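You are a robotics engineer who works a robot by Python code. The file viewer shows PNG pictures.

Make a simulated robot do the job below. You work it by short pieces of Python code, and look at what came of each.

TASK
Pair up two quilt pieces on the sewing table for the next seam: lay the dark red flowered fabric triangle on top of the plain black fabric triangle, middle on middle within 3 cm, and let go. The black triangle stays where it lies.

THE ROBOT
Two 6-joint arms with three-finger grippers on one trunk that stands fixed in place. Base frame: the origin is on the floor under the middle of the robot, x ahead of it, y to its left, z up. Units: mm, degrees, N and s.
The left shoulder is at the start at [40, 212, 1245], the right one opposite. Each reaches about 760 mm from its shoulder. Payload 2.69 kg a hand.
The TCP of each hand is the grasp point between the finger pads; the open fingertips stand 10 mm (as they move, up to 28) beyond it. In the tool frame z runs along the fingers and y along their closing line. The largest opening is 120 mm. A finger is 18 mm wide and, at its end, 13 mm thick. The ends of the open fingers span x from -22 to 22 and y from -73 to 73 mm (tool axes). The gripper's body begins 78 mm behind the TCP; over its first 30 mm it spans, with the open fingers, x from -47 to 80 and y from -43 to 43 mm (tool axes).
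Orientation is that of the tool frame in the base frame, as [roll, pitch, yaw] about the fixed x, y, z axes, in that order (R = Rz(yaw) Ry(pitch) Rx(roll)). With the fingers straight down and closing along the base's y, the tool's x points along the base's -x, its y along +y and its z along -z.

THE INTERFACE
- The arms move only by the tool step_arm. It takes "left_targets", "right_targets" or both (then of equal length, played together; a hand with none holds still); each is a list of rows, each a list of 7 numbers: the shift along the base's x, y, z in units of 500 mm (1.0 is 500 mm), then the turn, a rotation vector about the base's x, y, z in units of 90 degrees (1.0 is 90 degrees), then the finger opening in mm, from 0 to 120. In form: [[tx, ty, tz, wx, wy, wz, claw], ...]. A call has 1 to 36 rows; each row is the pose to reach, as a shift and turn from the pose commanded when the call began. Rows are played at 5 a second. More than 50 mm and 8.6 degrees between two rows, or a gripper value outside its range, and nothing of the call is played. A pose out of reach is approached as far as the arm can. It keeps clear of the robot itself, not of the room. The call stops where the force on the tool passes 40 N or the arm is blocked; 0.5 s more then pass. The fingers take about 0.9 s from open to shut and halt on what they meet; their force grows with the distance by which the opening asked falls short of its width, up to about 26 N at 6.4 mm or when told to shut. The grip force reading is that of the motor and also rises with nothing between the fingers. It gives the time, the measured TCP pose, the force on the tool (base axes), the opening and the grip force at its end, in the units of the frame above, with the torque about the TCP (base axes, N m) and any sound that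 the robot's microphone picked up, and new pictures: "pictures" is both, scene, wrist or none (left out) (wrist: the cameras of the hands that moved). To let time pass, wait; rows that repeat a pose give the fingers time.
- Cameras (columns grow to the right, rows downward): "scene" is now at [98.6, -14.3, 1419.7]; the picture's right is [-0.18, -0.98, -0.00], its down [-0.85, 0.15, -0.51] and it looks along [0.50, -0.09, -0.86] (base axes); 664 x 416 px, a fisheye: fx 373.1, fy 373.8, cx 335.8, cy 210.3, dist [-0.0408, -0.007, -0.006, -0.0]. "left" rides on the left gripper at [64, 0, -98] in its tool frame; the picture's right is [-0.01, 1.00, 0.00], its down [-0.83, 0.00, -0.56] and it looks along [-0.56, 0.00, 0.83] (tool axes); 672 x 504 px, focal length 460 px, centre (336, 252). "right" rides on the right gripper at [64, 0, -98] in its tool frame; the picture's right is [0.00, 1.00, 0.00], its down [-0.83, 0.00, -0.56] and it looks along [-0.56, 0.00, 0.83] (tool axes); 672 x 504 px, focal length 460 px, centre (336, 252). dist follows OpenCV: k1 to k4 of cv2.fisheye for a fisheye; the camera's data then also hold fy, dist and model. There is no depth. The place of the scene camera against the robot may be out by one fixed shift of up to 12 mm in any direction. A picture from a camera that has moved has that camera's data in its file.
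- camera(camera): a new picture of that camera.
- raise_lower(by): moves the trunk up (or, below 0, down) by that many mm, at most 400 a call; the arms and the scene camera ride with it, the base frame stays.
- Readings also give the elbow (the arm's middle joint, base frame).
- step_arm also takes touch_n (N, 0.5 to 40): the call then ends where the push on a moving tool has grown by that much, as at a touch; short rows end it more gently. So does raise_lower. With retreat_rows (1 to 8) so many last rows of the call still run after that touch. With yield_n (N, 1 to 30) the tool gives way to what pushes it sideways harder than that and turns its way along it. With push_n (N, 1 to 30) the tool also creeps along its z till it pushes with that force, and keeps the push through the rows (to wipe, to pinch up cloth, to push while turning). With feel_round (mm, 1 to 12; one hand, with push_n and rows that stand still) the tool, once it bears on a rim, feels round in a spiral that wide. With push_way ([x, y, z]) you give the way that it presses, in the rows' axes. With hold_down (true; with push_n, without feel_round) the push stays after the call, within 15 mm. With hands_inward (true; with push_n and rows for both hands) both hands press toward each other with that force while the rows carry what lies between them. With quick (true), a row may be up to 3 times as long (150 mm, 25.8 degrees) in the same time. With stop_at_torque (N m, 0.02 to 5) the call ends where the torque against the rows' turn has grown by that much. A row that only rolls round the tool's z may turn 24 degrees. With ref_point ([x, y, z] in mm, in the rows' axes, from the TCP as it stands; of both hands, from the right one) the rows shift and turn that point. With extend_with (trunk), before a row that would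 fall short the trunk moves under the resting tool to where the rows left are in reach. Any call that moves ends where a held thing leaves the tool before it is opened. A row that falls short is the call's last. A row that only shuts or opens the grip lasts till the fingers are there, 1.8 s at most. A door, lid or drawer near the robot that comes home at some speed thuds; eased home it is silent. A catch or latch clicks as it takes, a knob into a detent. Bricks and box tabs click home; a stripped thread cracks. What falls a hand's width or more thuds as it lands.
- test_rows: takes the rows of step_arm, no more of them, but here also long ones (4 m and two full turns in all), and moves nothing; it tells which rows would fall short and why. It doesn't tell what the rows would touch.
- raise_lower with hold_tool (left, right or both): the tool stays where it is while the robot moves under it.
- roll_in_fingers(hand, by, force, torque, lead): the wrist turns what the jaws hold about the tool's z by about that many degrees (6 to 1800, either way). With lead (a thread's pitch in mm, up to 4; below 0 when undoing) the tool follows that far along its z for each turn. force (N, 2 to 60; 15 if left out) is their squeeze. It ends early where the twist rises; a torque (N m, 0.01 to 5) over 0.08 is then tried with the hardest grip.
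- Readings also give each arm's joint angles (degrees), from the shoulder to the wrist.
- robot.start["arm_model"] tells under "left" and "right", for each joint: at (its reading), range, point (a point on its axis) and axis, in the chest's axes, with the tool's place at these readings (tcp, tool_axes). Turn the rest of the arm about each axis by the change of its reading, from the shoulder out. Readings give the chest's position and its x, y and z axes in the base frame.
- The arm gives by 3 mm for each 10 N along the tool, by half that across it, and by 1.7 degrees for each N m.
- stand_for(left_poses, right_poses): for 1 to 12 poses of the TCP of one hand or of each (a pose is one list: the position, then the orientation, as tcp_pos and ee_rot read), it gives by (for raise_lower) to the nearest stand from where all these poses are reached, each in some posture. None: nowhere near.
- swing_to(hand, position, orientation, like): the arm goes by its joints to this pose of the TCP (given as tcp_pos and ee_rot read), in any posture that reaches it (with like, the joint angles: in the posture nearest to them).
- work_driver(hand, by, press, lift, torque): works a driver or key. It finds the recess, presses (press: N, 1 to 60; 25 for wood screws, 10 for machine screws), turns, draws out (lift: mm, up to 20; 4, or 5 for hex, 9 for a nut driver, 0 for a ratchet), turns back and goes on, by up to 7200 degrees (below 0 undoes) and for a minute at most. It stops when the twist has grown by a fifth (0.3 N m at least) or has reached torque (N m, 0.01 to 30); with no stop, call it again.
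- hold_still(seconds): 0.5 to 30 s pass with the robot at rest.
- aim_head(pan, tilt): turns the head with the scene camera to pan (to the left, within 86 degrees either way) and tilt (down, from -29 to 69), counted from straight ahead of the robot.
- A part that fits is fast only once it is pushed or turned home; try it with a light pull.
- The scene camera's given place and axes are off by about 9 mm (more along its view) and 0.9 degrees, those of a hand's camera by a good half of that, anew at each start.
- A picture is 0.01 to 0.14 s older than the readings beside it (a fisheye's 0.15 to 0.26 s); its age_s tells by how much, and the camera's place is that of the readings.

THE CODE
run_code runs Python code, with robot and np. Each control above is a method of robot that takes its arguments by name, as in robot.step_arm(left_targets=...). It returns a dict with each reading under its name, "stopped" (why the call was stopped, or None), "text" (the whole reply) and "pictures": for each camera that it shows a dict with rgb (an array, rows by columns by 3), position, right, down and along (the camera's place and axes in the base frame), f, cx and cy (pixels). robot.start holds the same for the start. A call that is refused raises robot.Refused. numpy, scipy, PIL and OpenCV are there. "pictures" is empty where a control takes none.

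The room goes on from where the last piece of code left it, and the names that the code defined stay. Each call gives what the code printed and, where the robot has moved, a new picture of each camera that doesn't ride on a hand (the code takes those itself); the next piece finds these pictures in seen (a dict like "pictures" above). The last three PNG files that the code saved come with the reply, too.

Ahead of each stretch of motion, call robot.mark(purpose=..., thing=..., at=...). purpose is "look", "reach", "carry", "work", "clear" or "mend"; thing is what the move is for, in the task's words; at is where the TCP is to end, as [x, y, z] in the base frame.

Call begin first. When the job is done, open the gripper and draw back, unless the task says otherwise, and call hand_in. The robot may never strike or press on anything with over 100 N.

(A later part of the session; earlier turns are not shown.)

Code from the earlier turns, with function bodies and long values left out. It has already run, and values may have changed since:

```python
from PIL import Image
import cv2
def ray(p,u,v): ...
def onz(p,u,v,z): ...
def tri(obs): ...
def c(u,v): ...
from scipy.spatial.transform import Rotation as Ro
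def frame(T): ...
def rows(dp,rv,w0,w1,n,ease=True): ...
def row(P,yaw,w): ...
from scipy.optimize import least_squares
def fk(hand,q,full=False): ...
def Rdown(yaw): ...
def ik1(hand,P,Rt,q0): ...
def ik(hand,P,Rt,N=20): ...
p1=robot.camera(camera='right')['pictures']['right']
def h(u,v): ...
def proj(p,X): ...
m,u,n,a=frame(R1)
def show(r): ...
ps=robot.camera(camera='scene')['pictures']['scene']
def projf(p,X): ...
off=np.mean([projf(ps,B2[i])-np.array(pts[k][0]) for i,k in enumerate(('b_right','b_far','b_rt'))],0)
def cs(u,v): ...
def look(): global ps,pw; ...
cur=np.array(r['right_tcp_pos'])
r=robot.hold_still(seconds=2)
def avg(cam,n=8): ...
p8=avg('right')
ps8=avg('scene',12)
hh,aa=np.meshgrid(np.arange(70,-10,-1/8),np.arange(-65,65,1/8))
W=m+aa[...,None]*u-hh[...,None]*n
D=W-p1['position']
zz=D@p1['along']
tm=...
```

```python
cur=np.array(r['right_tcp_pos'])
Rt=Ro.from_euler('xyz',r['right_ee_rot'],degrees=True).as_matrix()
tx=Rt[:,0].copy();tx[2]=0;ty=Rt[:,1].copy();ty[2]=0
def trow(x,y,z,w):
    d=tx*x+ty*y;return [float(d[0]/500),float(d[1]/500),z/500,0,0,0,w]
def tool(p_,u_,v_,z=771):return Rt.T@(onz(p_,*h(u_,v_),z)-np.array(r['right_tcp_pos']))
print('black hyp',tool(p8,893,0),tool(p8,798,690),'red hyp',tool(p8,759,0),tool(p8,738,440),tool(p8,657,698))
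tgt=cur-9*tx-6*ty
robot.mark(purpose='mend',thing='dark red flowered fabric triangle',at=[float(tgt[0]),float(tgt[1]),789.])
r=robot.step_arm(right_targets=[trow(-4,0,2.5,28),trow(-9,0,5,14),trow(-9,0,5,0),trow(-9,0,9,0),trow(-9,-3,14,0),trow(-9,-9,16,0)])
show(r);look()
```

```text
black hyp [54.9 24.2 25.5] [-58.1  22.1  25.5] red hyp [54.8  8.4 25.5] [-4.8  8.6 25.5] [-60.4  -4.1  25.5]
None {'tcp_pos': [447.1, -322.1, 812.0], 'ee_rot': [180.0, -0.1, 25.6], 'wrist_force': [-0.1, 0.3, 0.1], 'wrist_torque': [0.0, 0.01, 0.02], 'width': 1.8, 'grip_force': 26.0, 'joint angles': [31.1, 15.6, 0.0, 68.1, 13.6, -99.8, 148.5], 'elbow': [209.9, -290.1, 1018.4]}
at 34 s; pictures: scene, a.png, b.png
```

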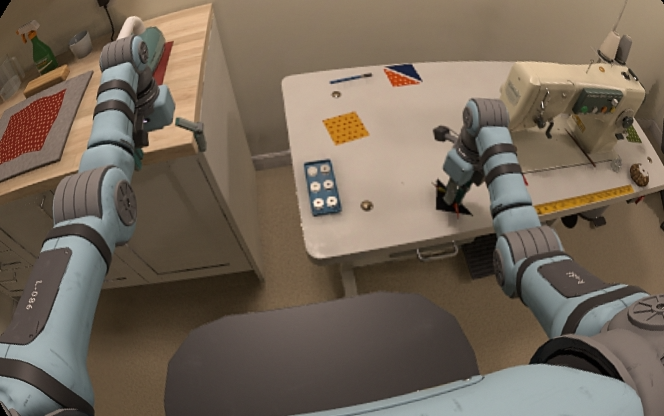

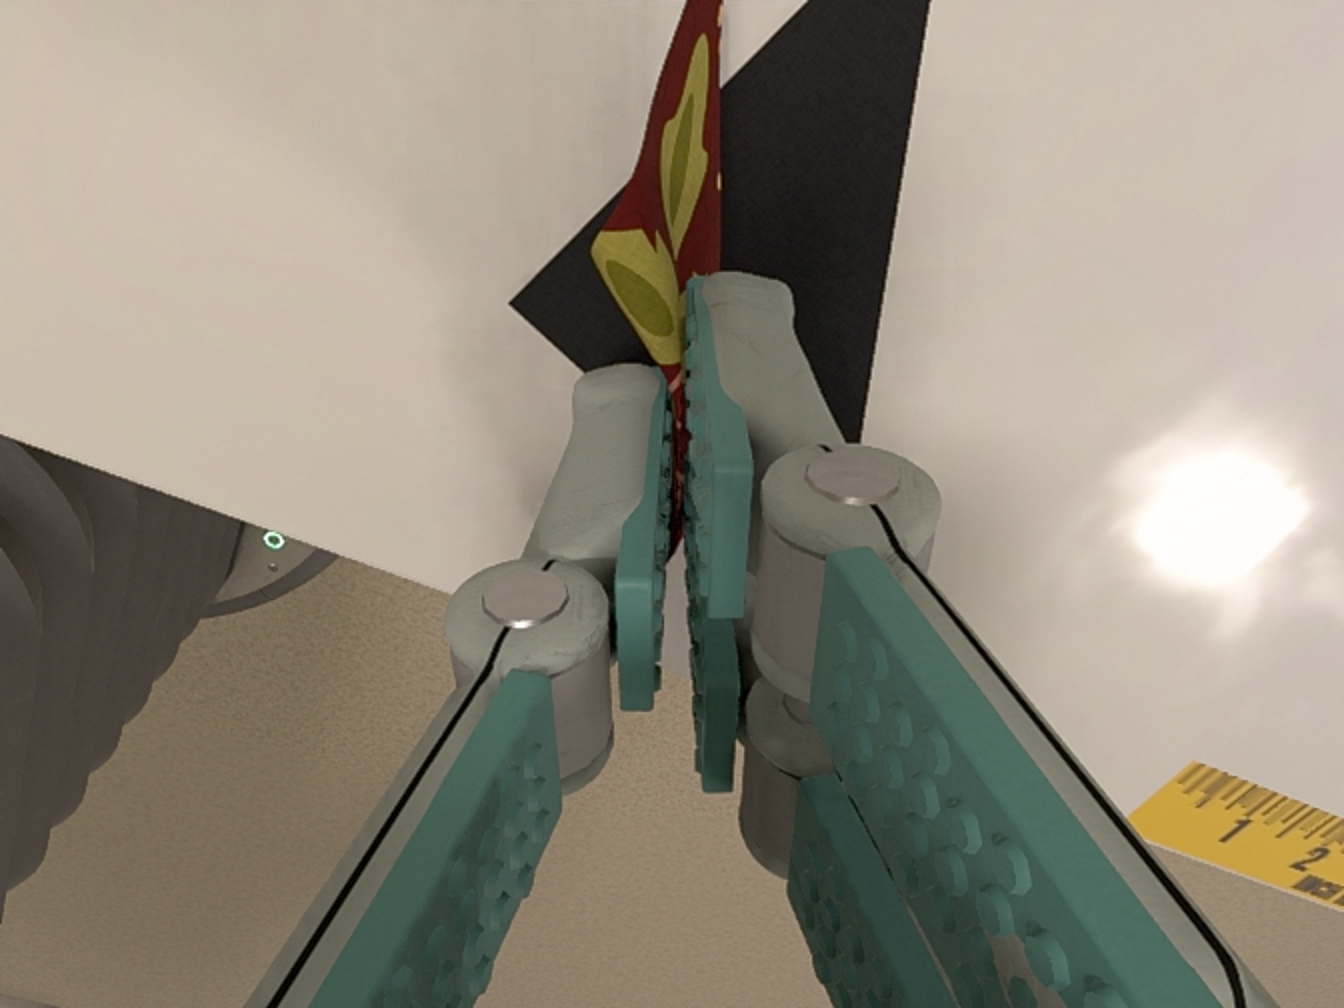

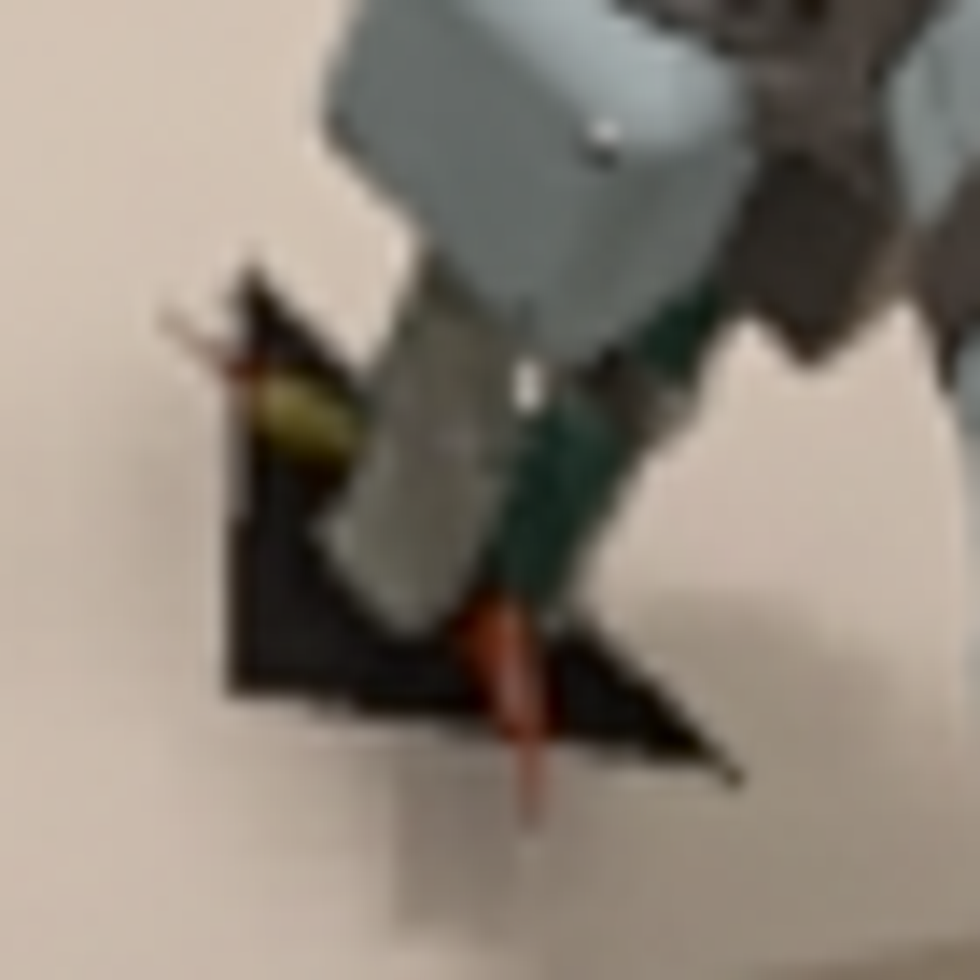

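```python
p9=pw
r=robot.step_arm(right_targets=[trow(0,y_,z_,0) for y_,z_ in((0,-3),(.5,-6),(2,-9),(3,-12),(3.7,-15),(4,-18))])
show(r);look()
Image.fromarray((255*np.clip(avg('right')['rgb']/200,0,1)**.6).astype('uint8')).crop((260,90,420,230)).resize((1120,980),Image.LANCZOS).save('c.png')
```

```text
None {'tcp_pos': [449.1, -324.2, 793.5], 'ee_rot': [-179.9, 0.0, 25.6], 'wrist_force': [-0.5, -0.5, 0.0], 'wrist_torque': [-0.02, 0.03, -0.02], 'width': 1.8, 'grip_force': 26.2, 'joint angles': [31.5, 15.3, 0.0, 63.0, 13.1, -95.3, 147.5], 'elbow': [210.5, -289.0, 1021.9]}
at 36 s; pictures: scene, a.png, b.png, c.png
```

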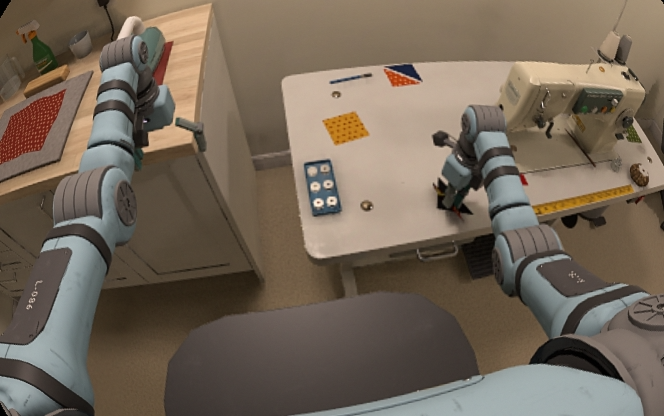

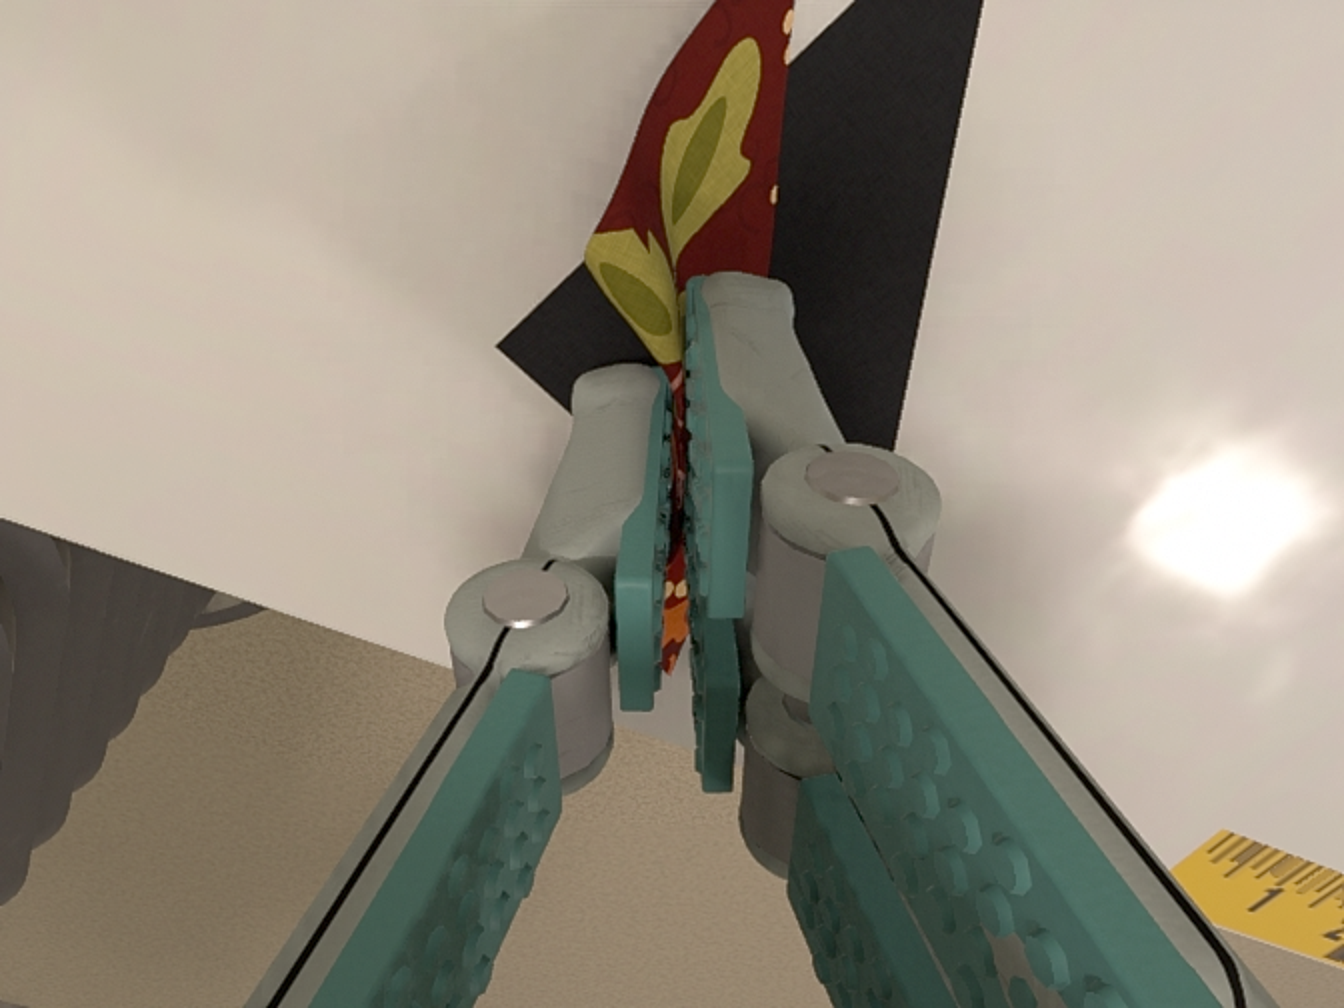

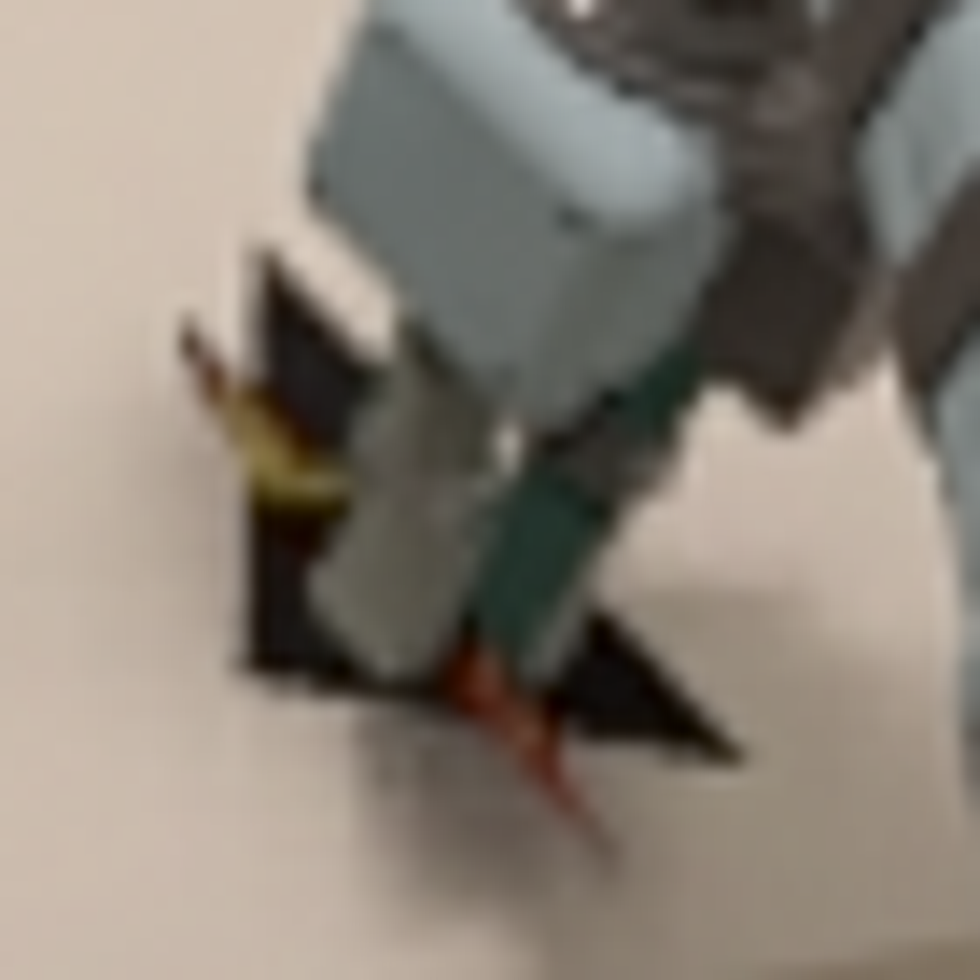

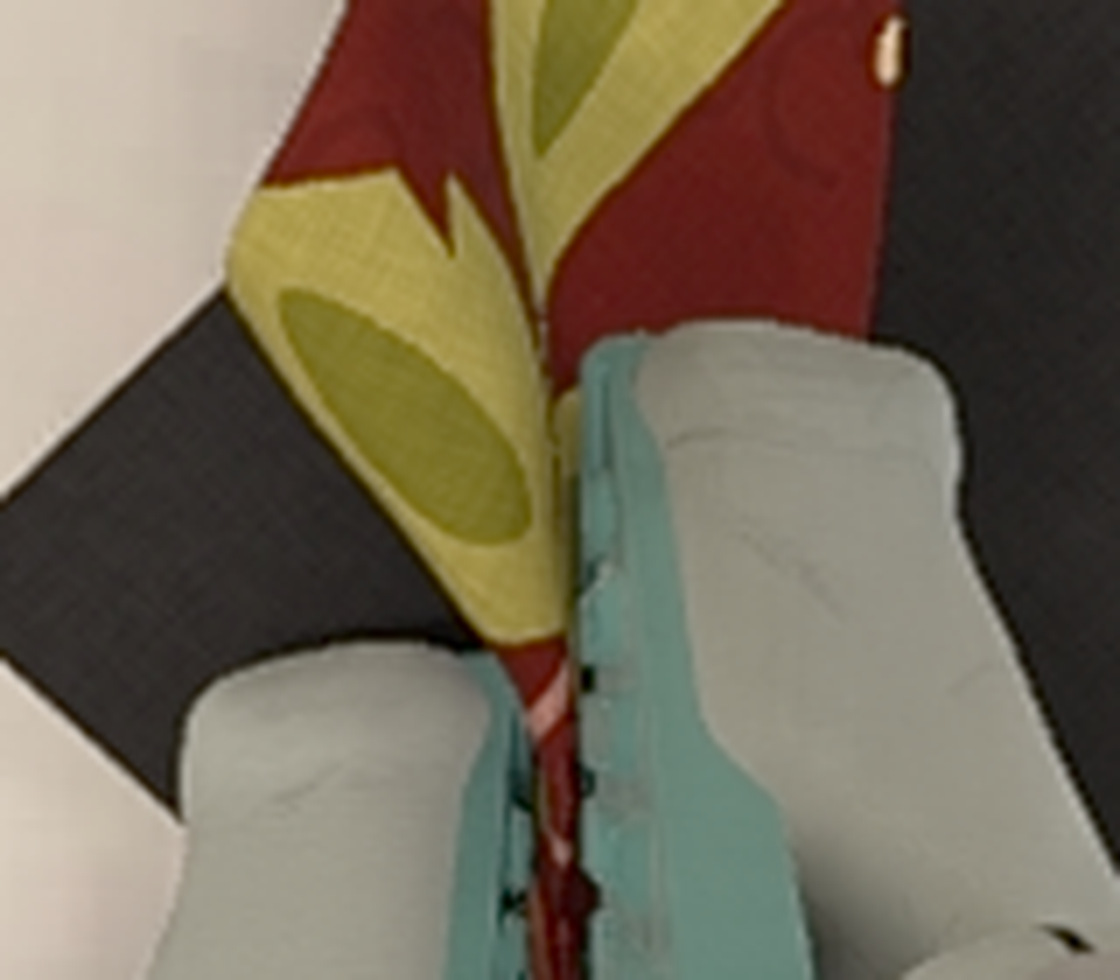

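```python
p10=pw
cur=np.array(r['right_tcp_pos']);tgt=cur+45*tx-56*ty
robot.mark(purpose='mend',thing='dark red flowered fabric triangle',at=[float(tgt[0]),float(tgt[1]),800.])
P_=[(0,0,7),(0,-1,17),(6,-12,24),(20,-38,26),(35,-66,24),(43,-84,19),(45,-88,14),(45,-82,11.5),(45,-75,10),(45,-68,8.5),(45,-61,7.3),(45,-56,6.7)]
r=robot.step_arm(right_targets=[trow(*x,0) for x in P_])
show(r);look()
Image.fromarray((255*np.clip(avg('scene')['rgb']/220,0,1)**.7).astype('uint8')).crop((390,150,490,230)).resize((1200,960),Image.LANCZOS).save('b.png')
```

```text
None {'tcp_pos': [465.1, -255.3, 800.2], 'ee_rot': [-179.9, 0.0, 25.6], 'wrist_force': [-0.6, 0.8, -0.3], 'wrist_torque': [0.0, 0.01, -0.01], 'width': 1.8, 'grip_force': 25.7, 'joint angles': [33.5, 5.8, 0.0, 63.8, 4.9, -97.3, 151.9], 'elbow': [227.0, -243.7, 1017.7]}
at 38 s; pictures: scene, a.png, b.png
```

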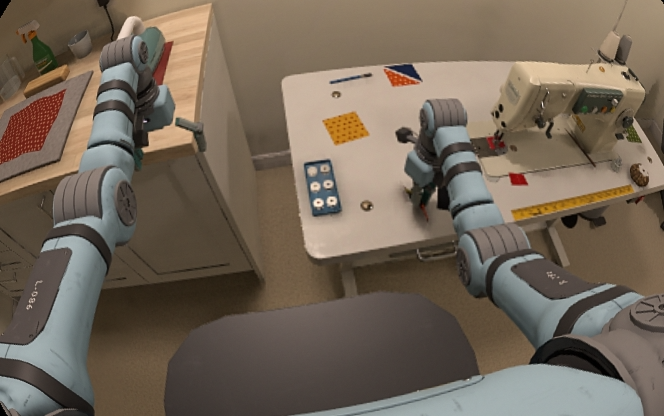

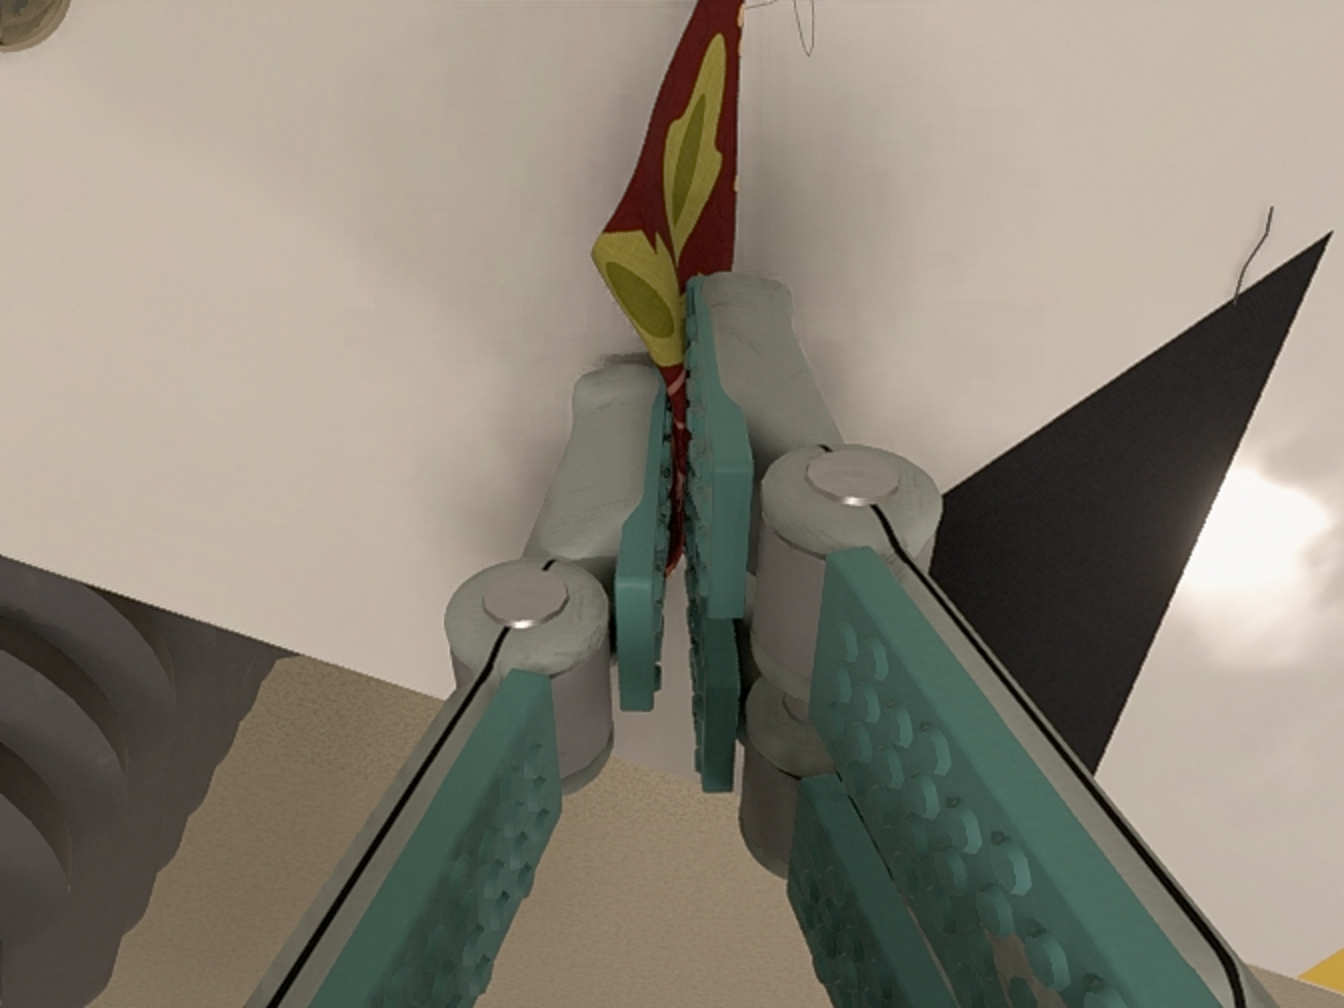

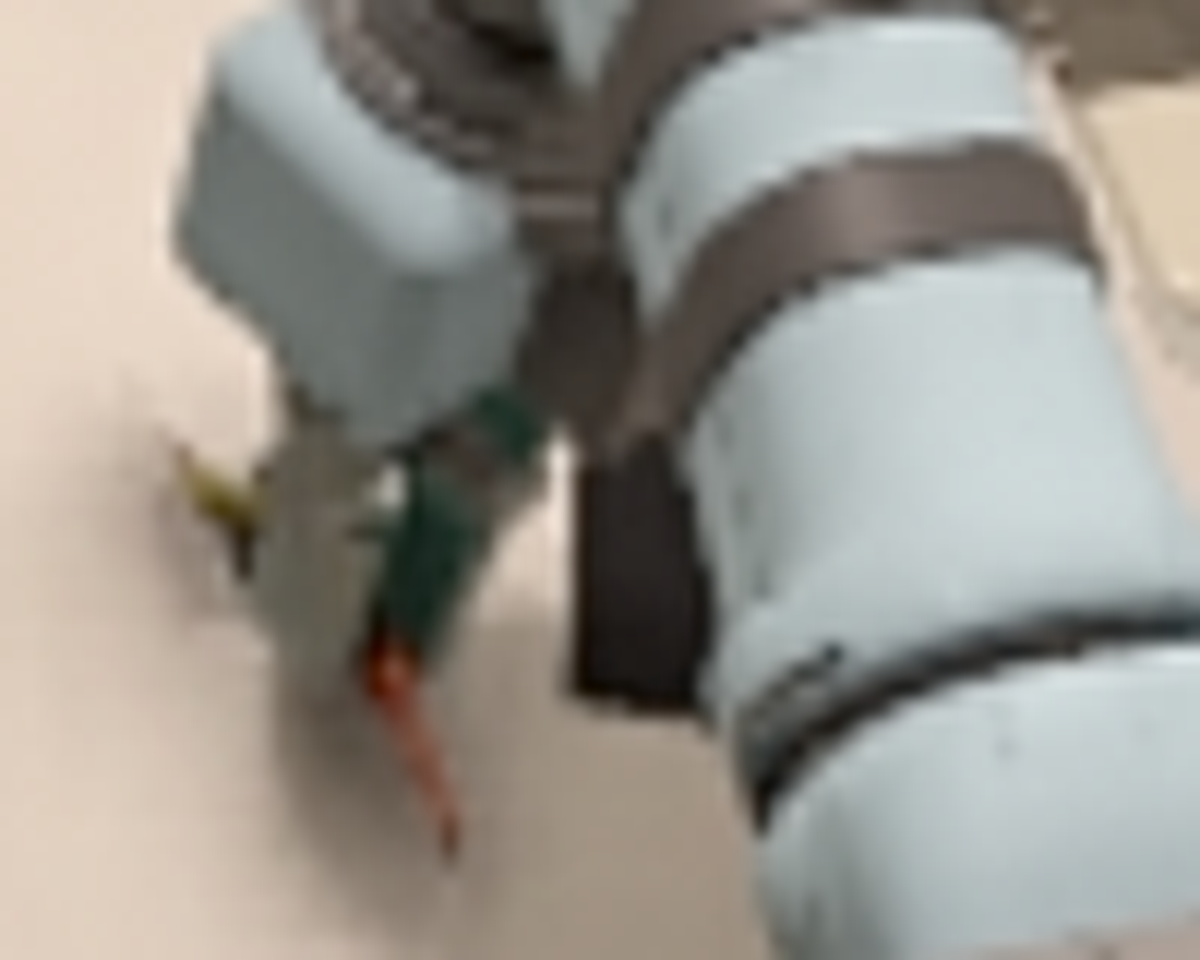

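```python
p11=pw
r=robot.step_arm(right_targets=[trow(0,0,2,16),trow(0,0,3,32),trow(0,0,3,48)])
show(r)
def look2(box=(390,150,490,230)):
    global pw,ps
    pw=avg('right',4);ps=avg('scene')
    Image.fromarray((255*np.clip(pw['rgb']/230,0,1)**.65).astype('uint8')).resize((1344,1008),Image.BICUBIC).save('a.png')
    Image.fromarray((255*np.clip(ps['rgb']/220,0,1)**.7).astype('uint8')).crop(box).resize((1200,960),Image.LANCZOS).save('b.png')
look2()
```

```text
None {'tcp_pos': [465.0, -254.5, 803.9], 'ee_rot': [180.0, -0.1, 25.6], 'wrist_force': [-0.2, 0.2, 0.3], 'wrist_torque': [0.02, 0.01, 0.04], 'width': 47.9, 'grip_force': 0.1, 'joint angles': [33.7, 5.8, 0.0, 64.2, 4.9, -97.9, 151.9], 'elbow': [225.7, -240.7, 1017.1]}
at 39 s; pictures: scene, a.png, b.png
```

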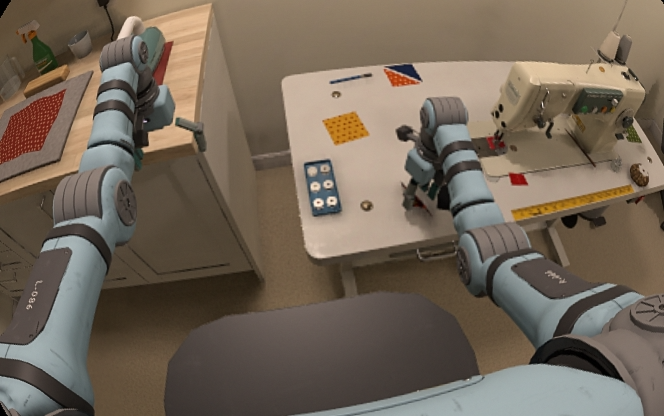

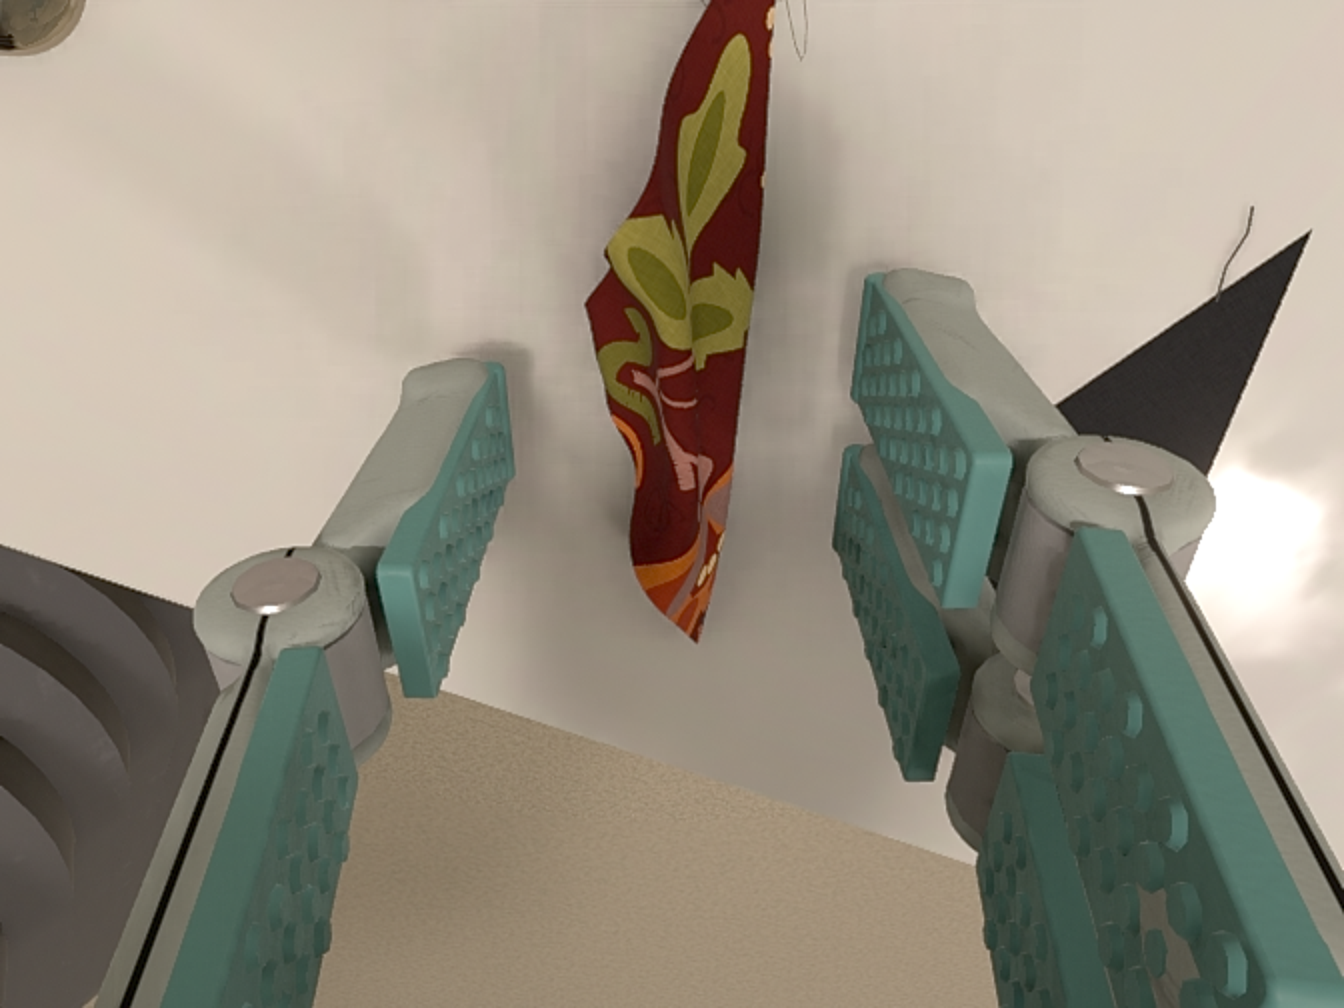

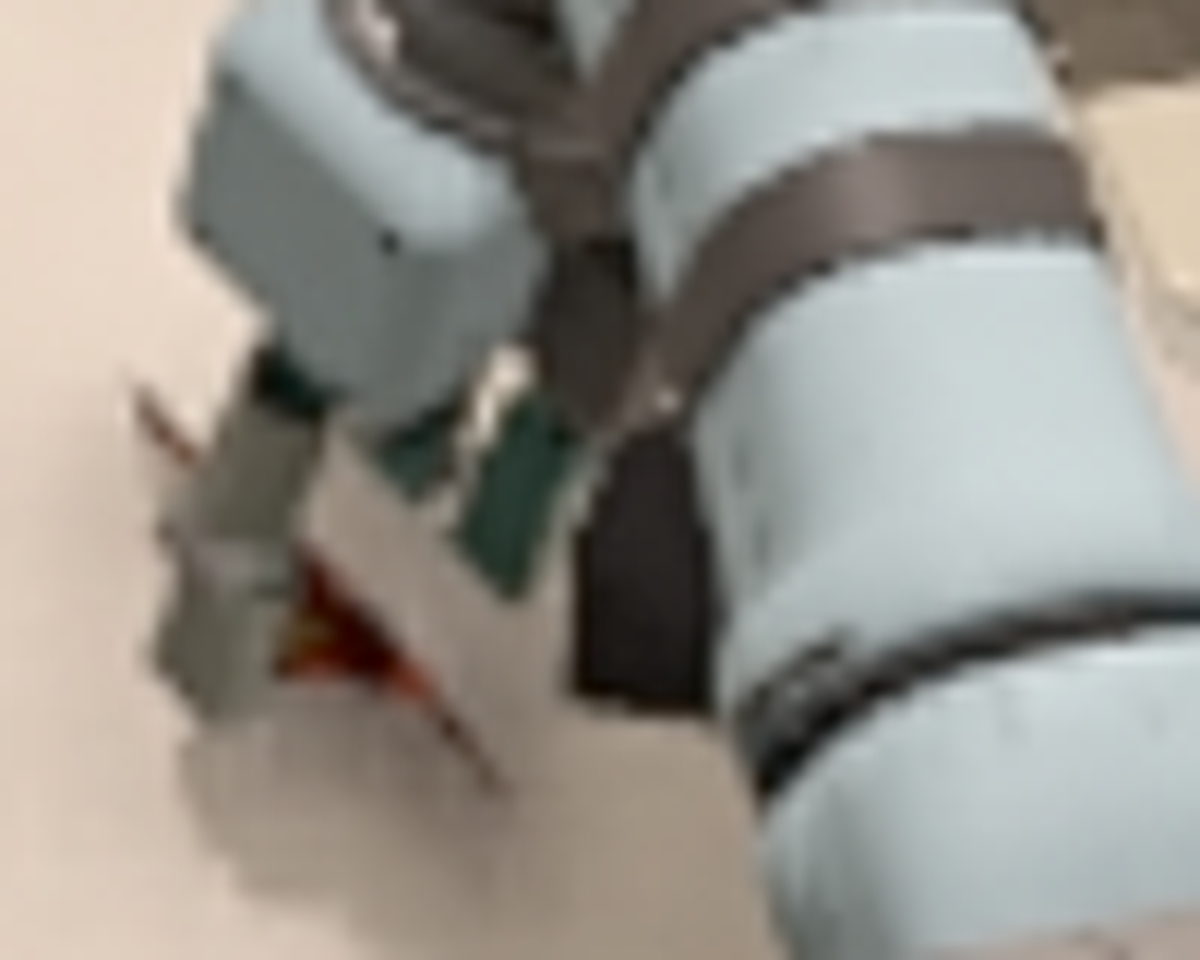

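```python
p12=pw;ps12=ps
Rt=Ro.from_euler('xyz',r['right_ee_rot'],degrees=True).as_matrix();T=np.array(r['right_tcp_pos'])
def sc(X):return (projf(ps,T+Rt@np.array(X,float))-off+.5-[390,150])*12
for X in([-9,-37,20],[9,-37,20],[-9,-24,20],[-22,24,20],[-22,37,20],[6,-12,33],[6,-6,33],[6,0,33],[-4,-11,22],[-4,-12,33],[-55,3,33],[66,11,33]):print(X,sc(X))
# shape from the flat template: (template px), (picture px at 2x)
M_=[((558,1000),(697,644)),((548,308),(764,182)),((537,577),(733,423)),((556,645),(733,465)),((556,436),(754,292)),((510,162),(738,33)),((525,275),(747,152)),((478,385),(717,264)),((462,505),(704,368)),((505,455),(733,320)),
((425,365),(692,252)),((355,445),(693,362)),((293,497),(663,400)),((204,535),(634,375)),((265,522),(659,390)),((347,610),(686,488)),((211,440),(625,309)),((258,607),(657,445)),((308,745),(634,566)),((310,294),(636,218)),((172,607),(611,417)),((243,680),(638,486)),((153,540),(603,375)),((484,212),(723,92)),((435,318),(692,212)),((302,322),(628,249)),((343,402),(684,320))]
Xt=np.array([a for a,b in M_])/8.;Ds=[ray(p12,*h(*b)) for a,b in M_];O=Ds[0][0];Dd=np.array([d for o,d in Ds])
from scipy.optimize import minimize
I,J=np.triu_indices(len(M_),1);Lt=np.linalg.norm(Xt[I]-Xt[J],axis=1)
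def P3(z):return O+Dd*((z-O[2])/Dd[:,2])[:,None]
def res(z):
    X=P3(z);L=np.linalg.norm(X[I]-X[J],axis=1);e=L-Lt
    return np.r_[np.where(e>0,e,e*np.exp(-(Lt/13)**2)),3*(z[:2]-771.5),3*(z[3:5]-771.5)]
hgt=(556-Xt[:,0]*8)/8
sol=least_squares(res,771.5+np.minimum(hgt,60-hgt)*.9)
for (a_,b_),X,hh_ in zip(M_,P3(sol.x),hgt):print(a_,'h',hh_,(Rt.T@(X-T))[:2],round(X[2]-771,1))
Image.fromarray((255*np.clip(ps['rgb']/220,0,1)**.6).astype('uint8')).crop((398,180,438,220)).resize((1000,1000),Image.BICUBIC).save('b.png')
```

```text
[-9, -37, 20] [202.9 748.6]
[9, -37, 20] [133.6 673.7]
[-9, -24, 20] [259.2 709.6]
[-22, 24, 20] [508.6 622.6]
[-22, 37, 20] [560.1 585.8]
[6, -12, 33] [239.5 652.9]
[6, -6, 33] [264.5 635.8]
[6, 0, 33] [289.3 618.8]
[-4, -11, 22] [293.1 656.9]
[-4, -12, 33] [277.3 693.2]
[-55, 3, 33] [534.2 857.9]
[66, 11, 33] [113.  358.3]
(558, 1000) h -0.25 [-54.9   4.2] 0.5
(548, 308) h 1.0 [30.2 11.7] 0.4
(537, 577) h 2.375 [-4.3  8.6] 6.3
(556, 645) h 0.0 [-14.5   9.3] 1.9
(556, 436) h 0.0 [14.4 11.2] 0.3
(510, 162) h 5.75 [48.7  7.2] 1.5
(525, 275) h 3.875 [34.1  9.2] 0.3
(478, 385) h 9.75 [20.2  5.4] 5.2
(462, 505) h 11.75 [5.6 3.8] 7.8
(505, 455) h 6.375 [11.5  8. ] 4.0
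(425, 365) h 16.375 [23.6  1.7] 10.2
(355, 445) h 25.125 [12.2  1.9] 20.0
(293, 497) h 32.875 [ 5.2 -2.1] 17.2
(204, 535) h 44.0 [ 3.6 -6.5] 6.1
(265, 522) h 36.375 [ 4.4 -2.7] 12.6
(347, 610) h 26.125 [-6.9  1.2] 20.9
(211, 440) h 43.125 [15.1 -7.4] 9.1
(258, 607) h 37.25 [-5.8 -3. ] 10.6
(308, 745) h 31.0 [-22.5  -6.5] 18.6
(310, 294) h 30.75 [30.7 -5.3] 19.4
(172, 607) h 48.0 [ -5.3 -10.4] 2.8
(243, 680) h 39.125 [-13.6  -6. ] 9.8
(153, 540) h 50.375 [  2.2 -11.3] 3.3
(484, 212) h 9.0 [42.2  5.5] 3.5
(435, 318) h 15.125 [28.4  1.7] 8.5
(302, 322) h 31.75 [27.  -6.4] 19.7
(343, 402) h 26.625 [18.   0.6] 20.0
at 39 s; pictures: b.png
```

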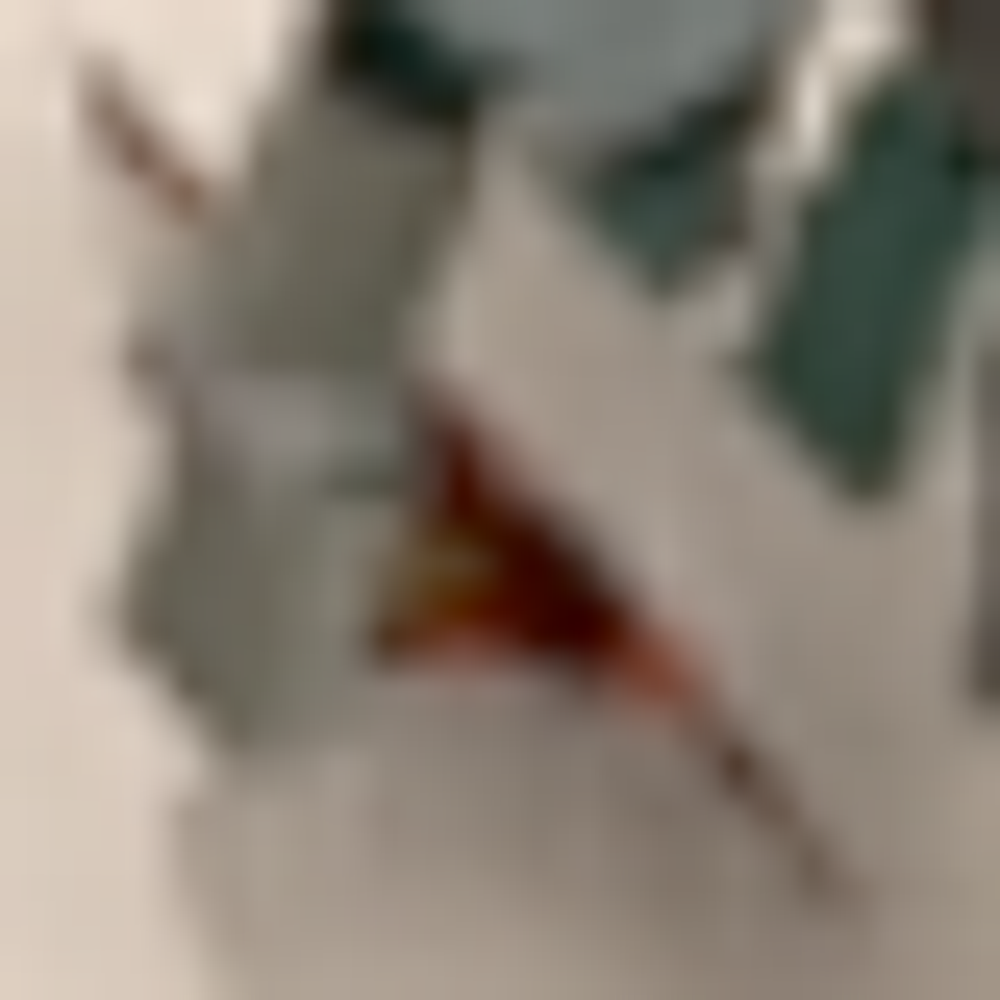

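```python
r=robot.step_arm(right_targets=[trow(-3,0,1,32),trow(-6,0,1.5,14),trow(-6,0,1.5,0),trow(-6,0,6,0),trow(-6,-3,13,0),trow(-6,-12,17,0)])
show(r);look2()
```

```text
None {'tcp_pos': [454.3, -245.9, 820.9], 'ee_rot': [180.0, 0.0, 25.6], 'wrist_force': [-0.4, 0.7, 0.6], 'wrist_torque': [-0.03, -0.02, -0.03], 'width': 1.6, 'grip_force': 26.1, 'joint angles': [31.4, 5.1, 0.0, 72.4, 4.5, -103.8, 152.9], 'elbow': [216.0, -239.9, 1010.2]}
at 42 s; pictures: scene, a.png, b.png
```

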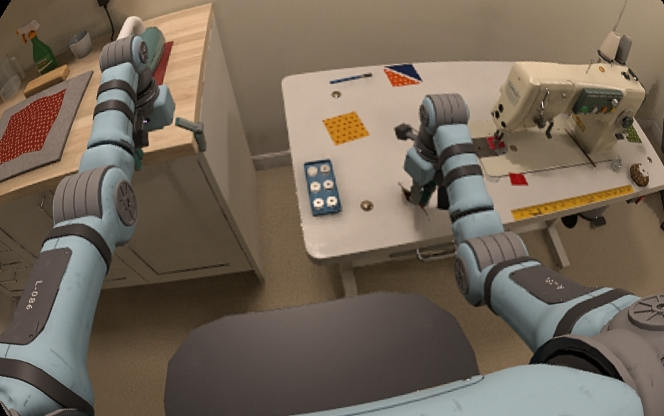

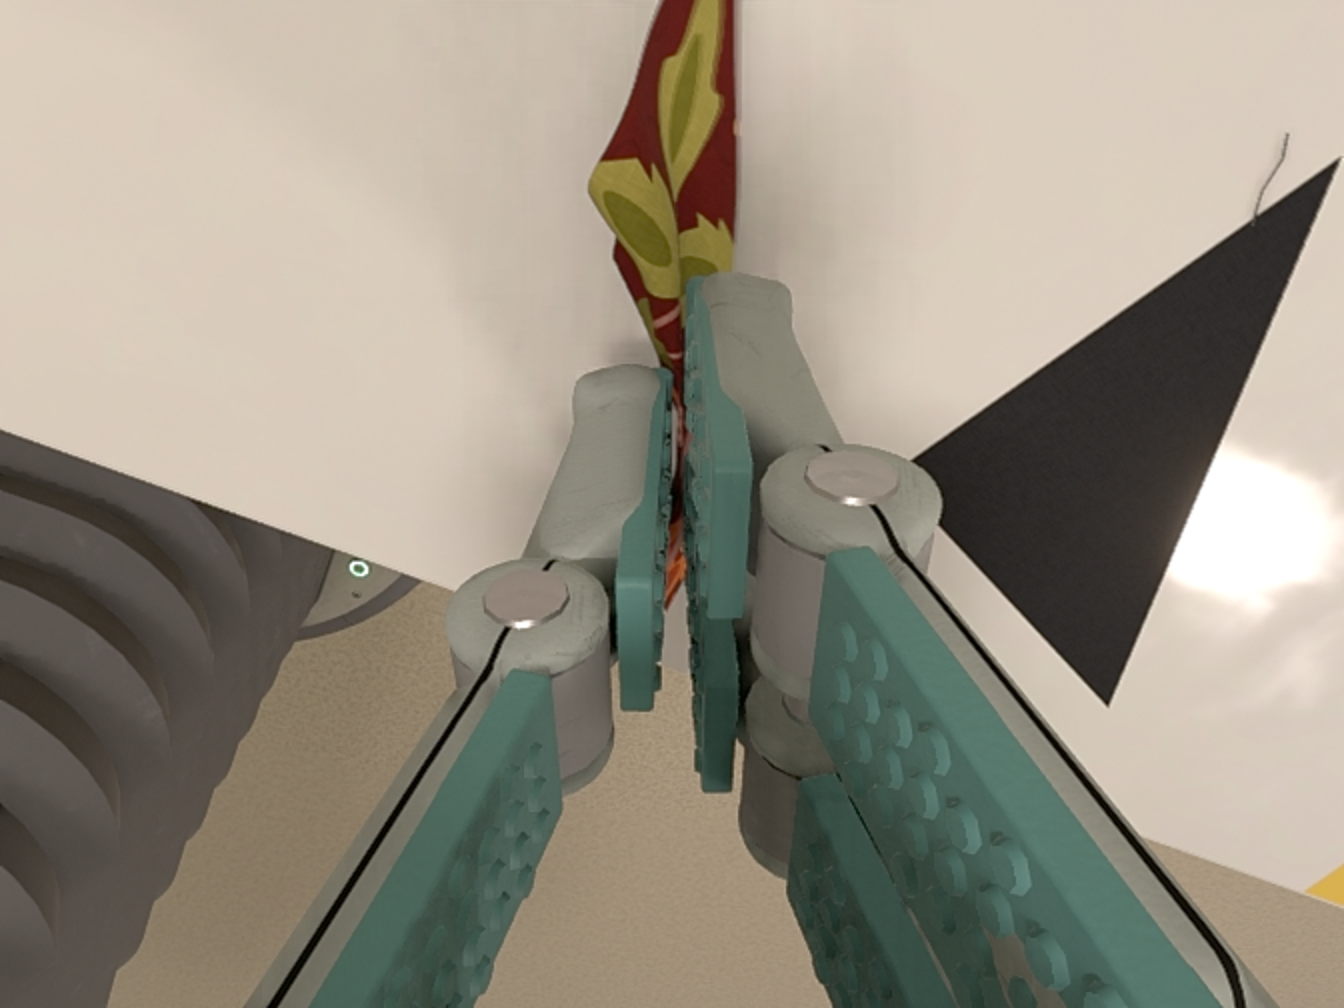

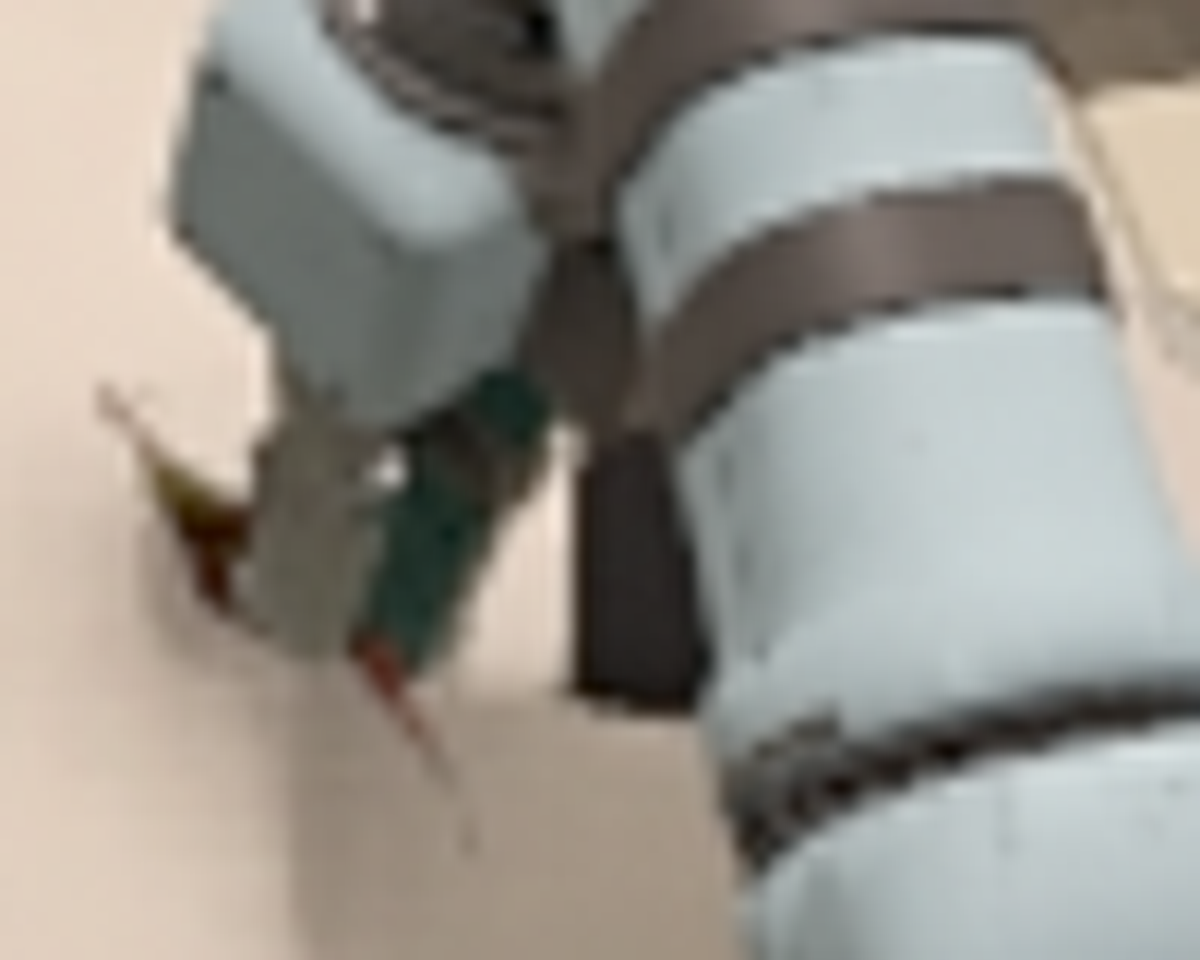

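```python
p13=pw
B3=np.array([onz(p13,*h(*x),771) for x in((912,461),(1341,156),(1109,708))]);print(B3,B3.mean(0),frame(B3))
r=robot.step_arm(right_targets=[trow(0,y_,z_,0) for y_,z_ in((0,-6),(1,-11),(3,-15),(6,-19),(9,-23),(11,-26))])
show(r);look2()
```

```text
[[ 451.5 -295.7  771. ]
 [ 525.7 -324.   771. ]
 [ 416.5 -372.4  771. ]] [ 464.6 -330.7  771. ] (array([ 471.1, -348.2,  771. ]), array([-0.9, -0.4,  0. ]), array([ 0.4, -0.9,  0. ]), np.float64(-66.13564289727172))
None {'tcp_pos': [459.6, -255.7, 795.3], 'ee_rot': [180.0, -0.1, 25.6], 'wrist_force': [0.3, -0.2, 1.2], 'wrist_torque': [0.0, 0.02, -0.06], 'width': 1.6, 'grip_force': 25.8, 'joint angles': [32.2, 6.1, 0.0, 64.6, 5.3, -96.8, 151.8], 'elbow': [220.4, -245.1, 1015.2]}
at 43 s; pictures: scene, a.png, b.png
```

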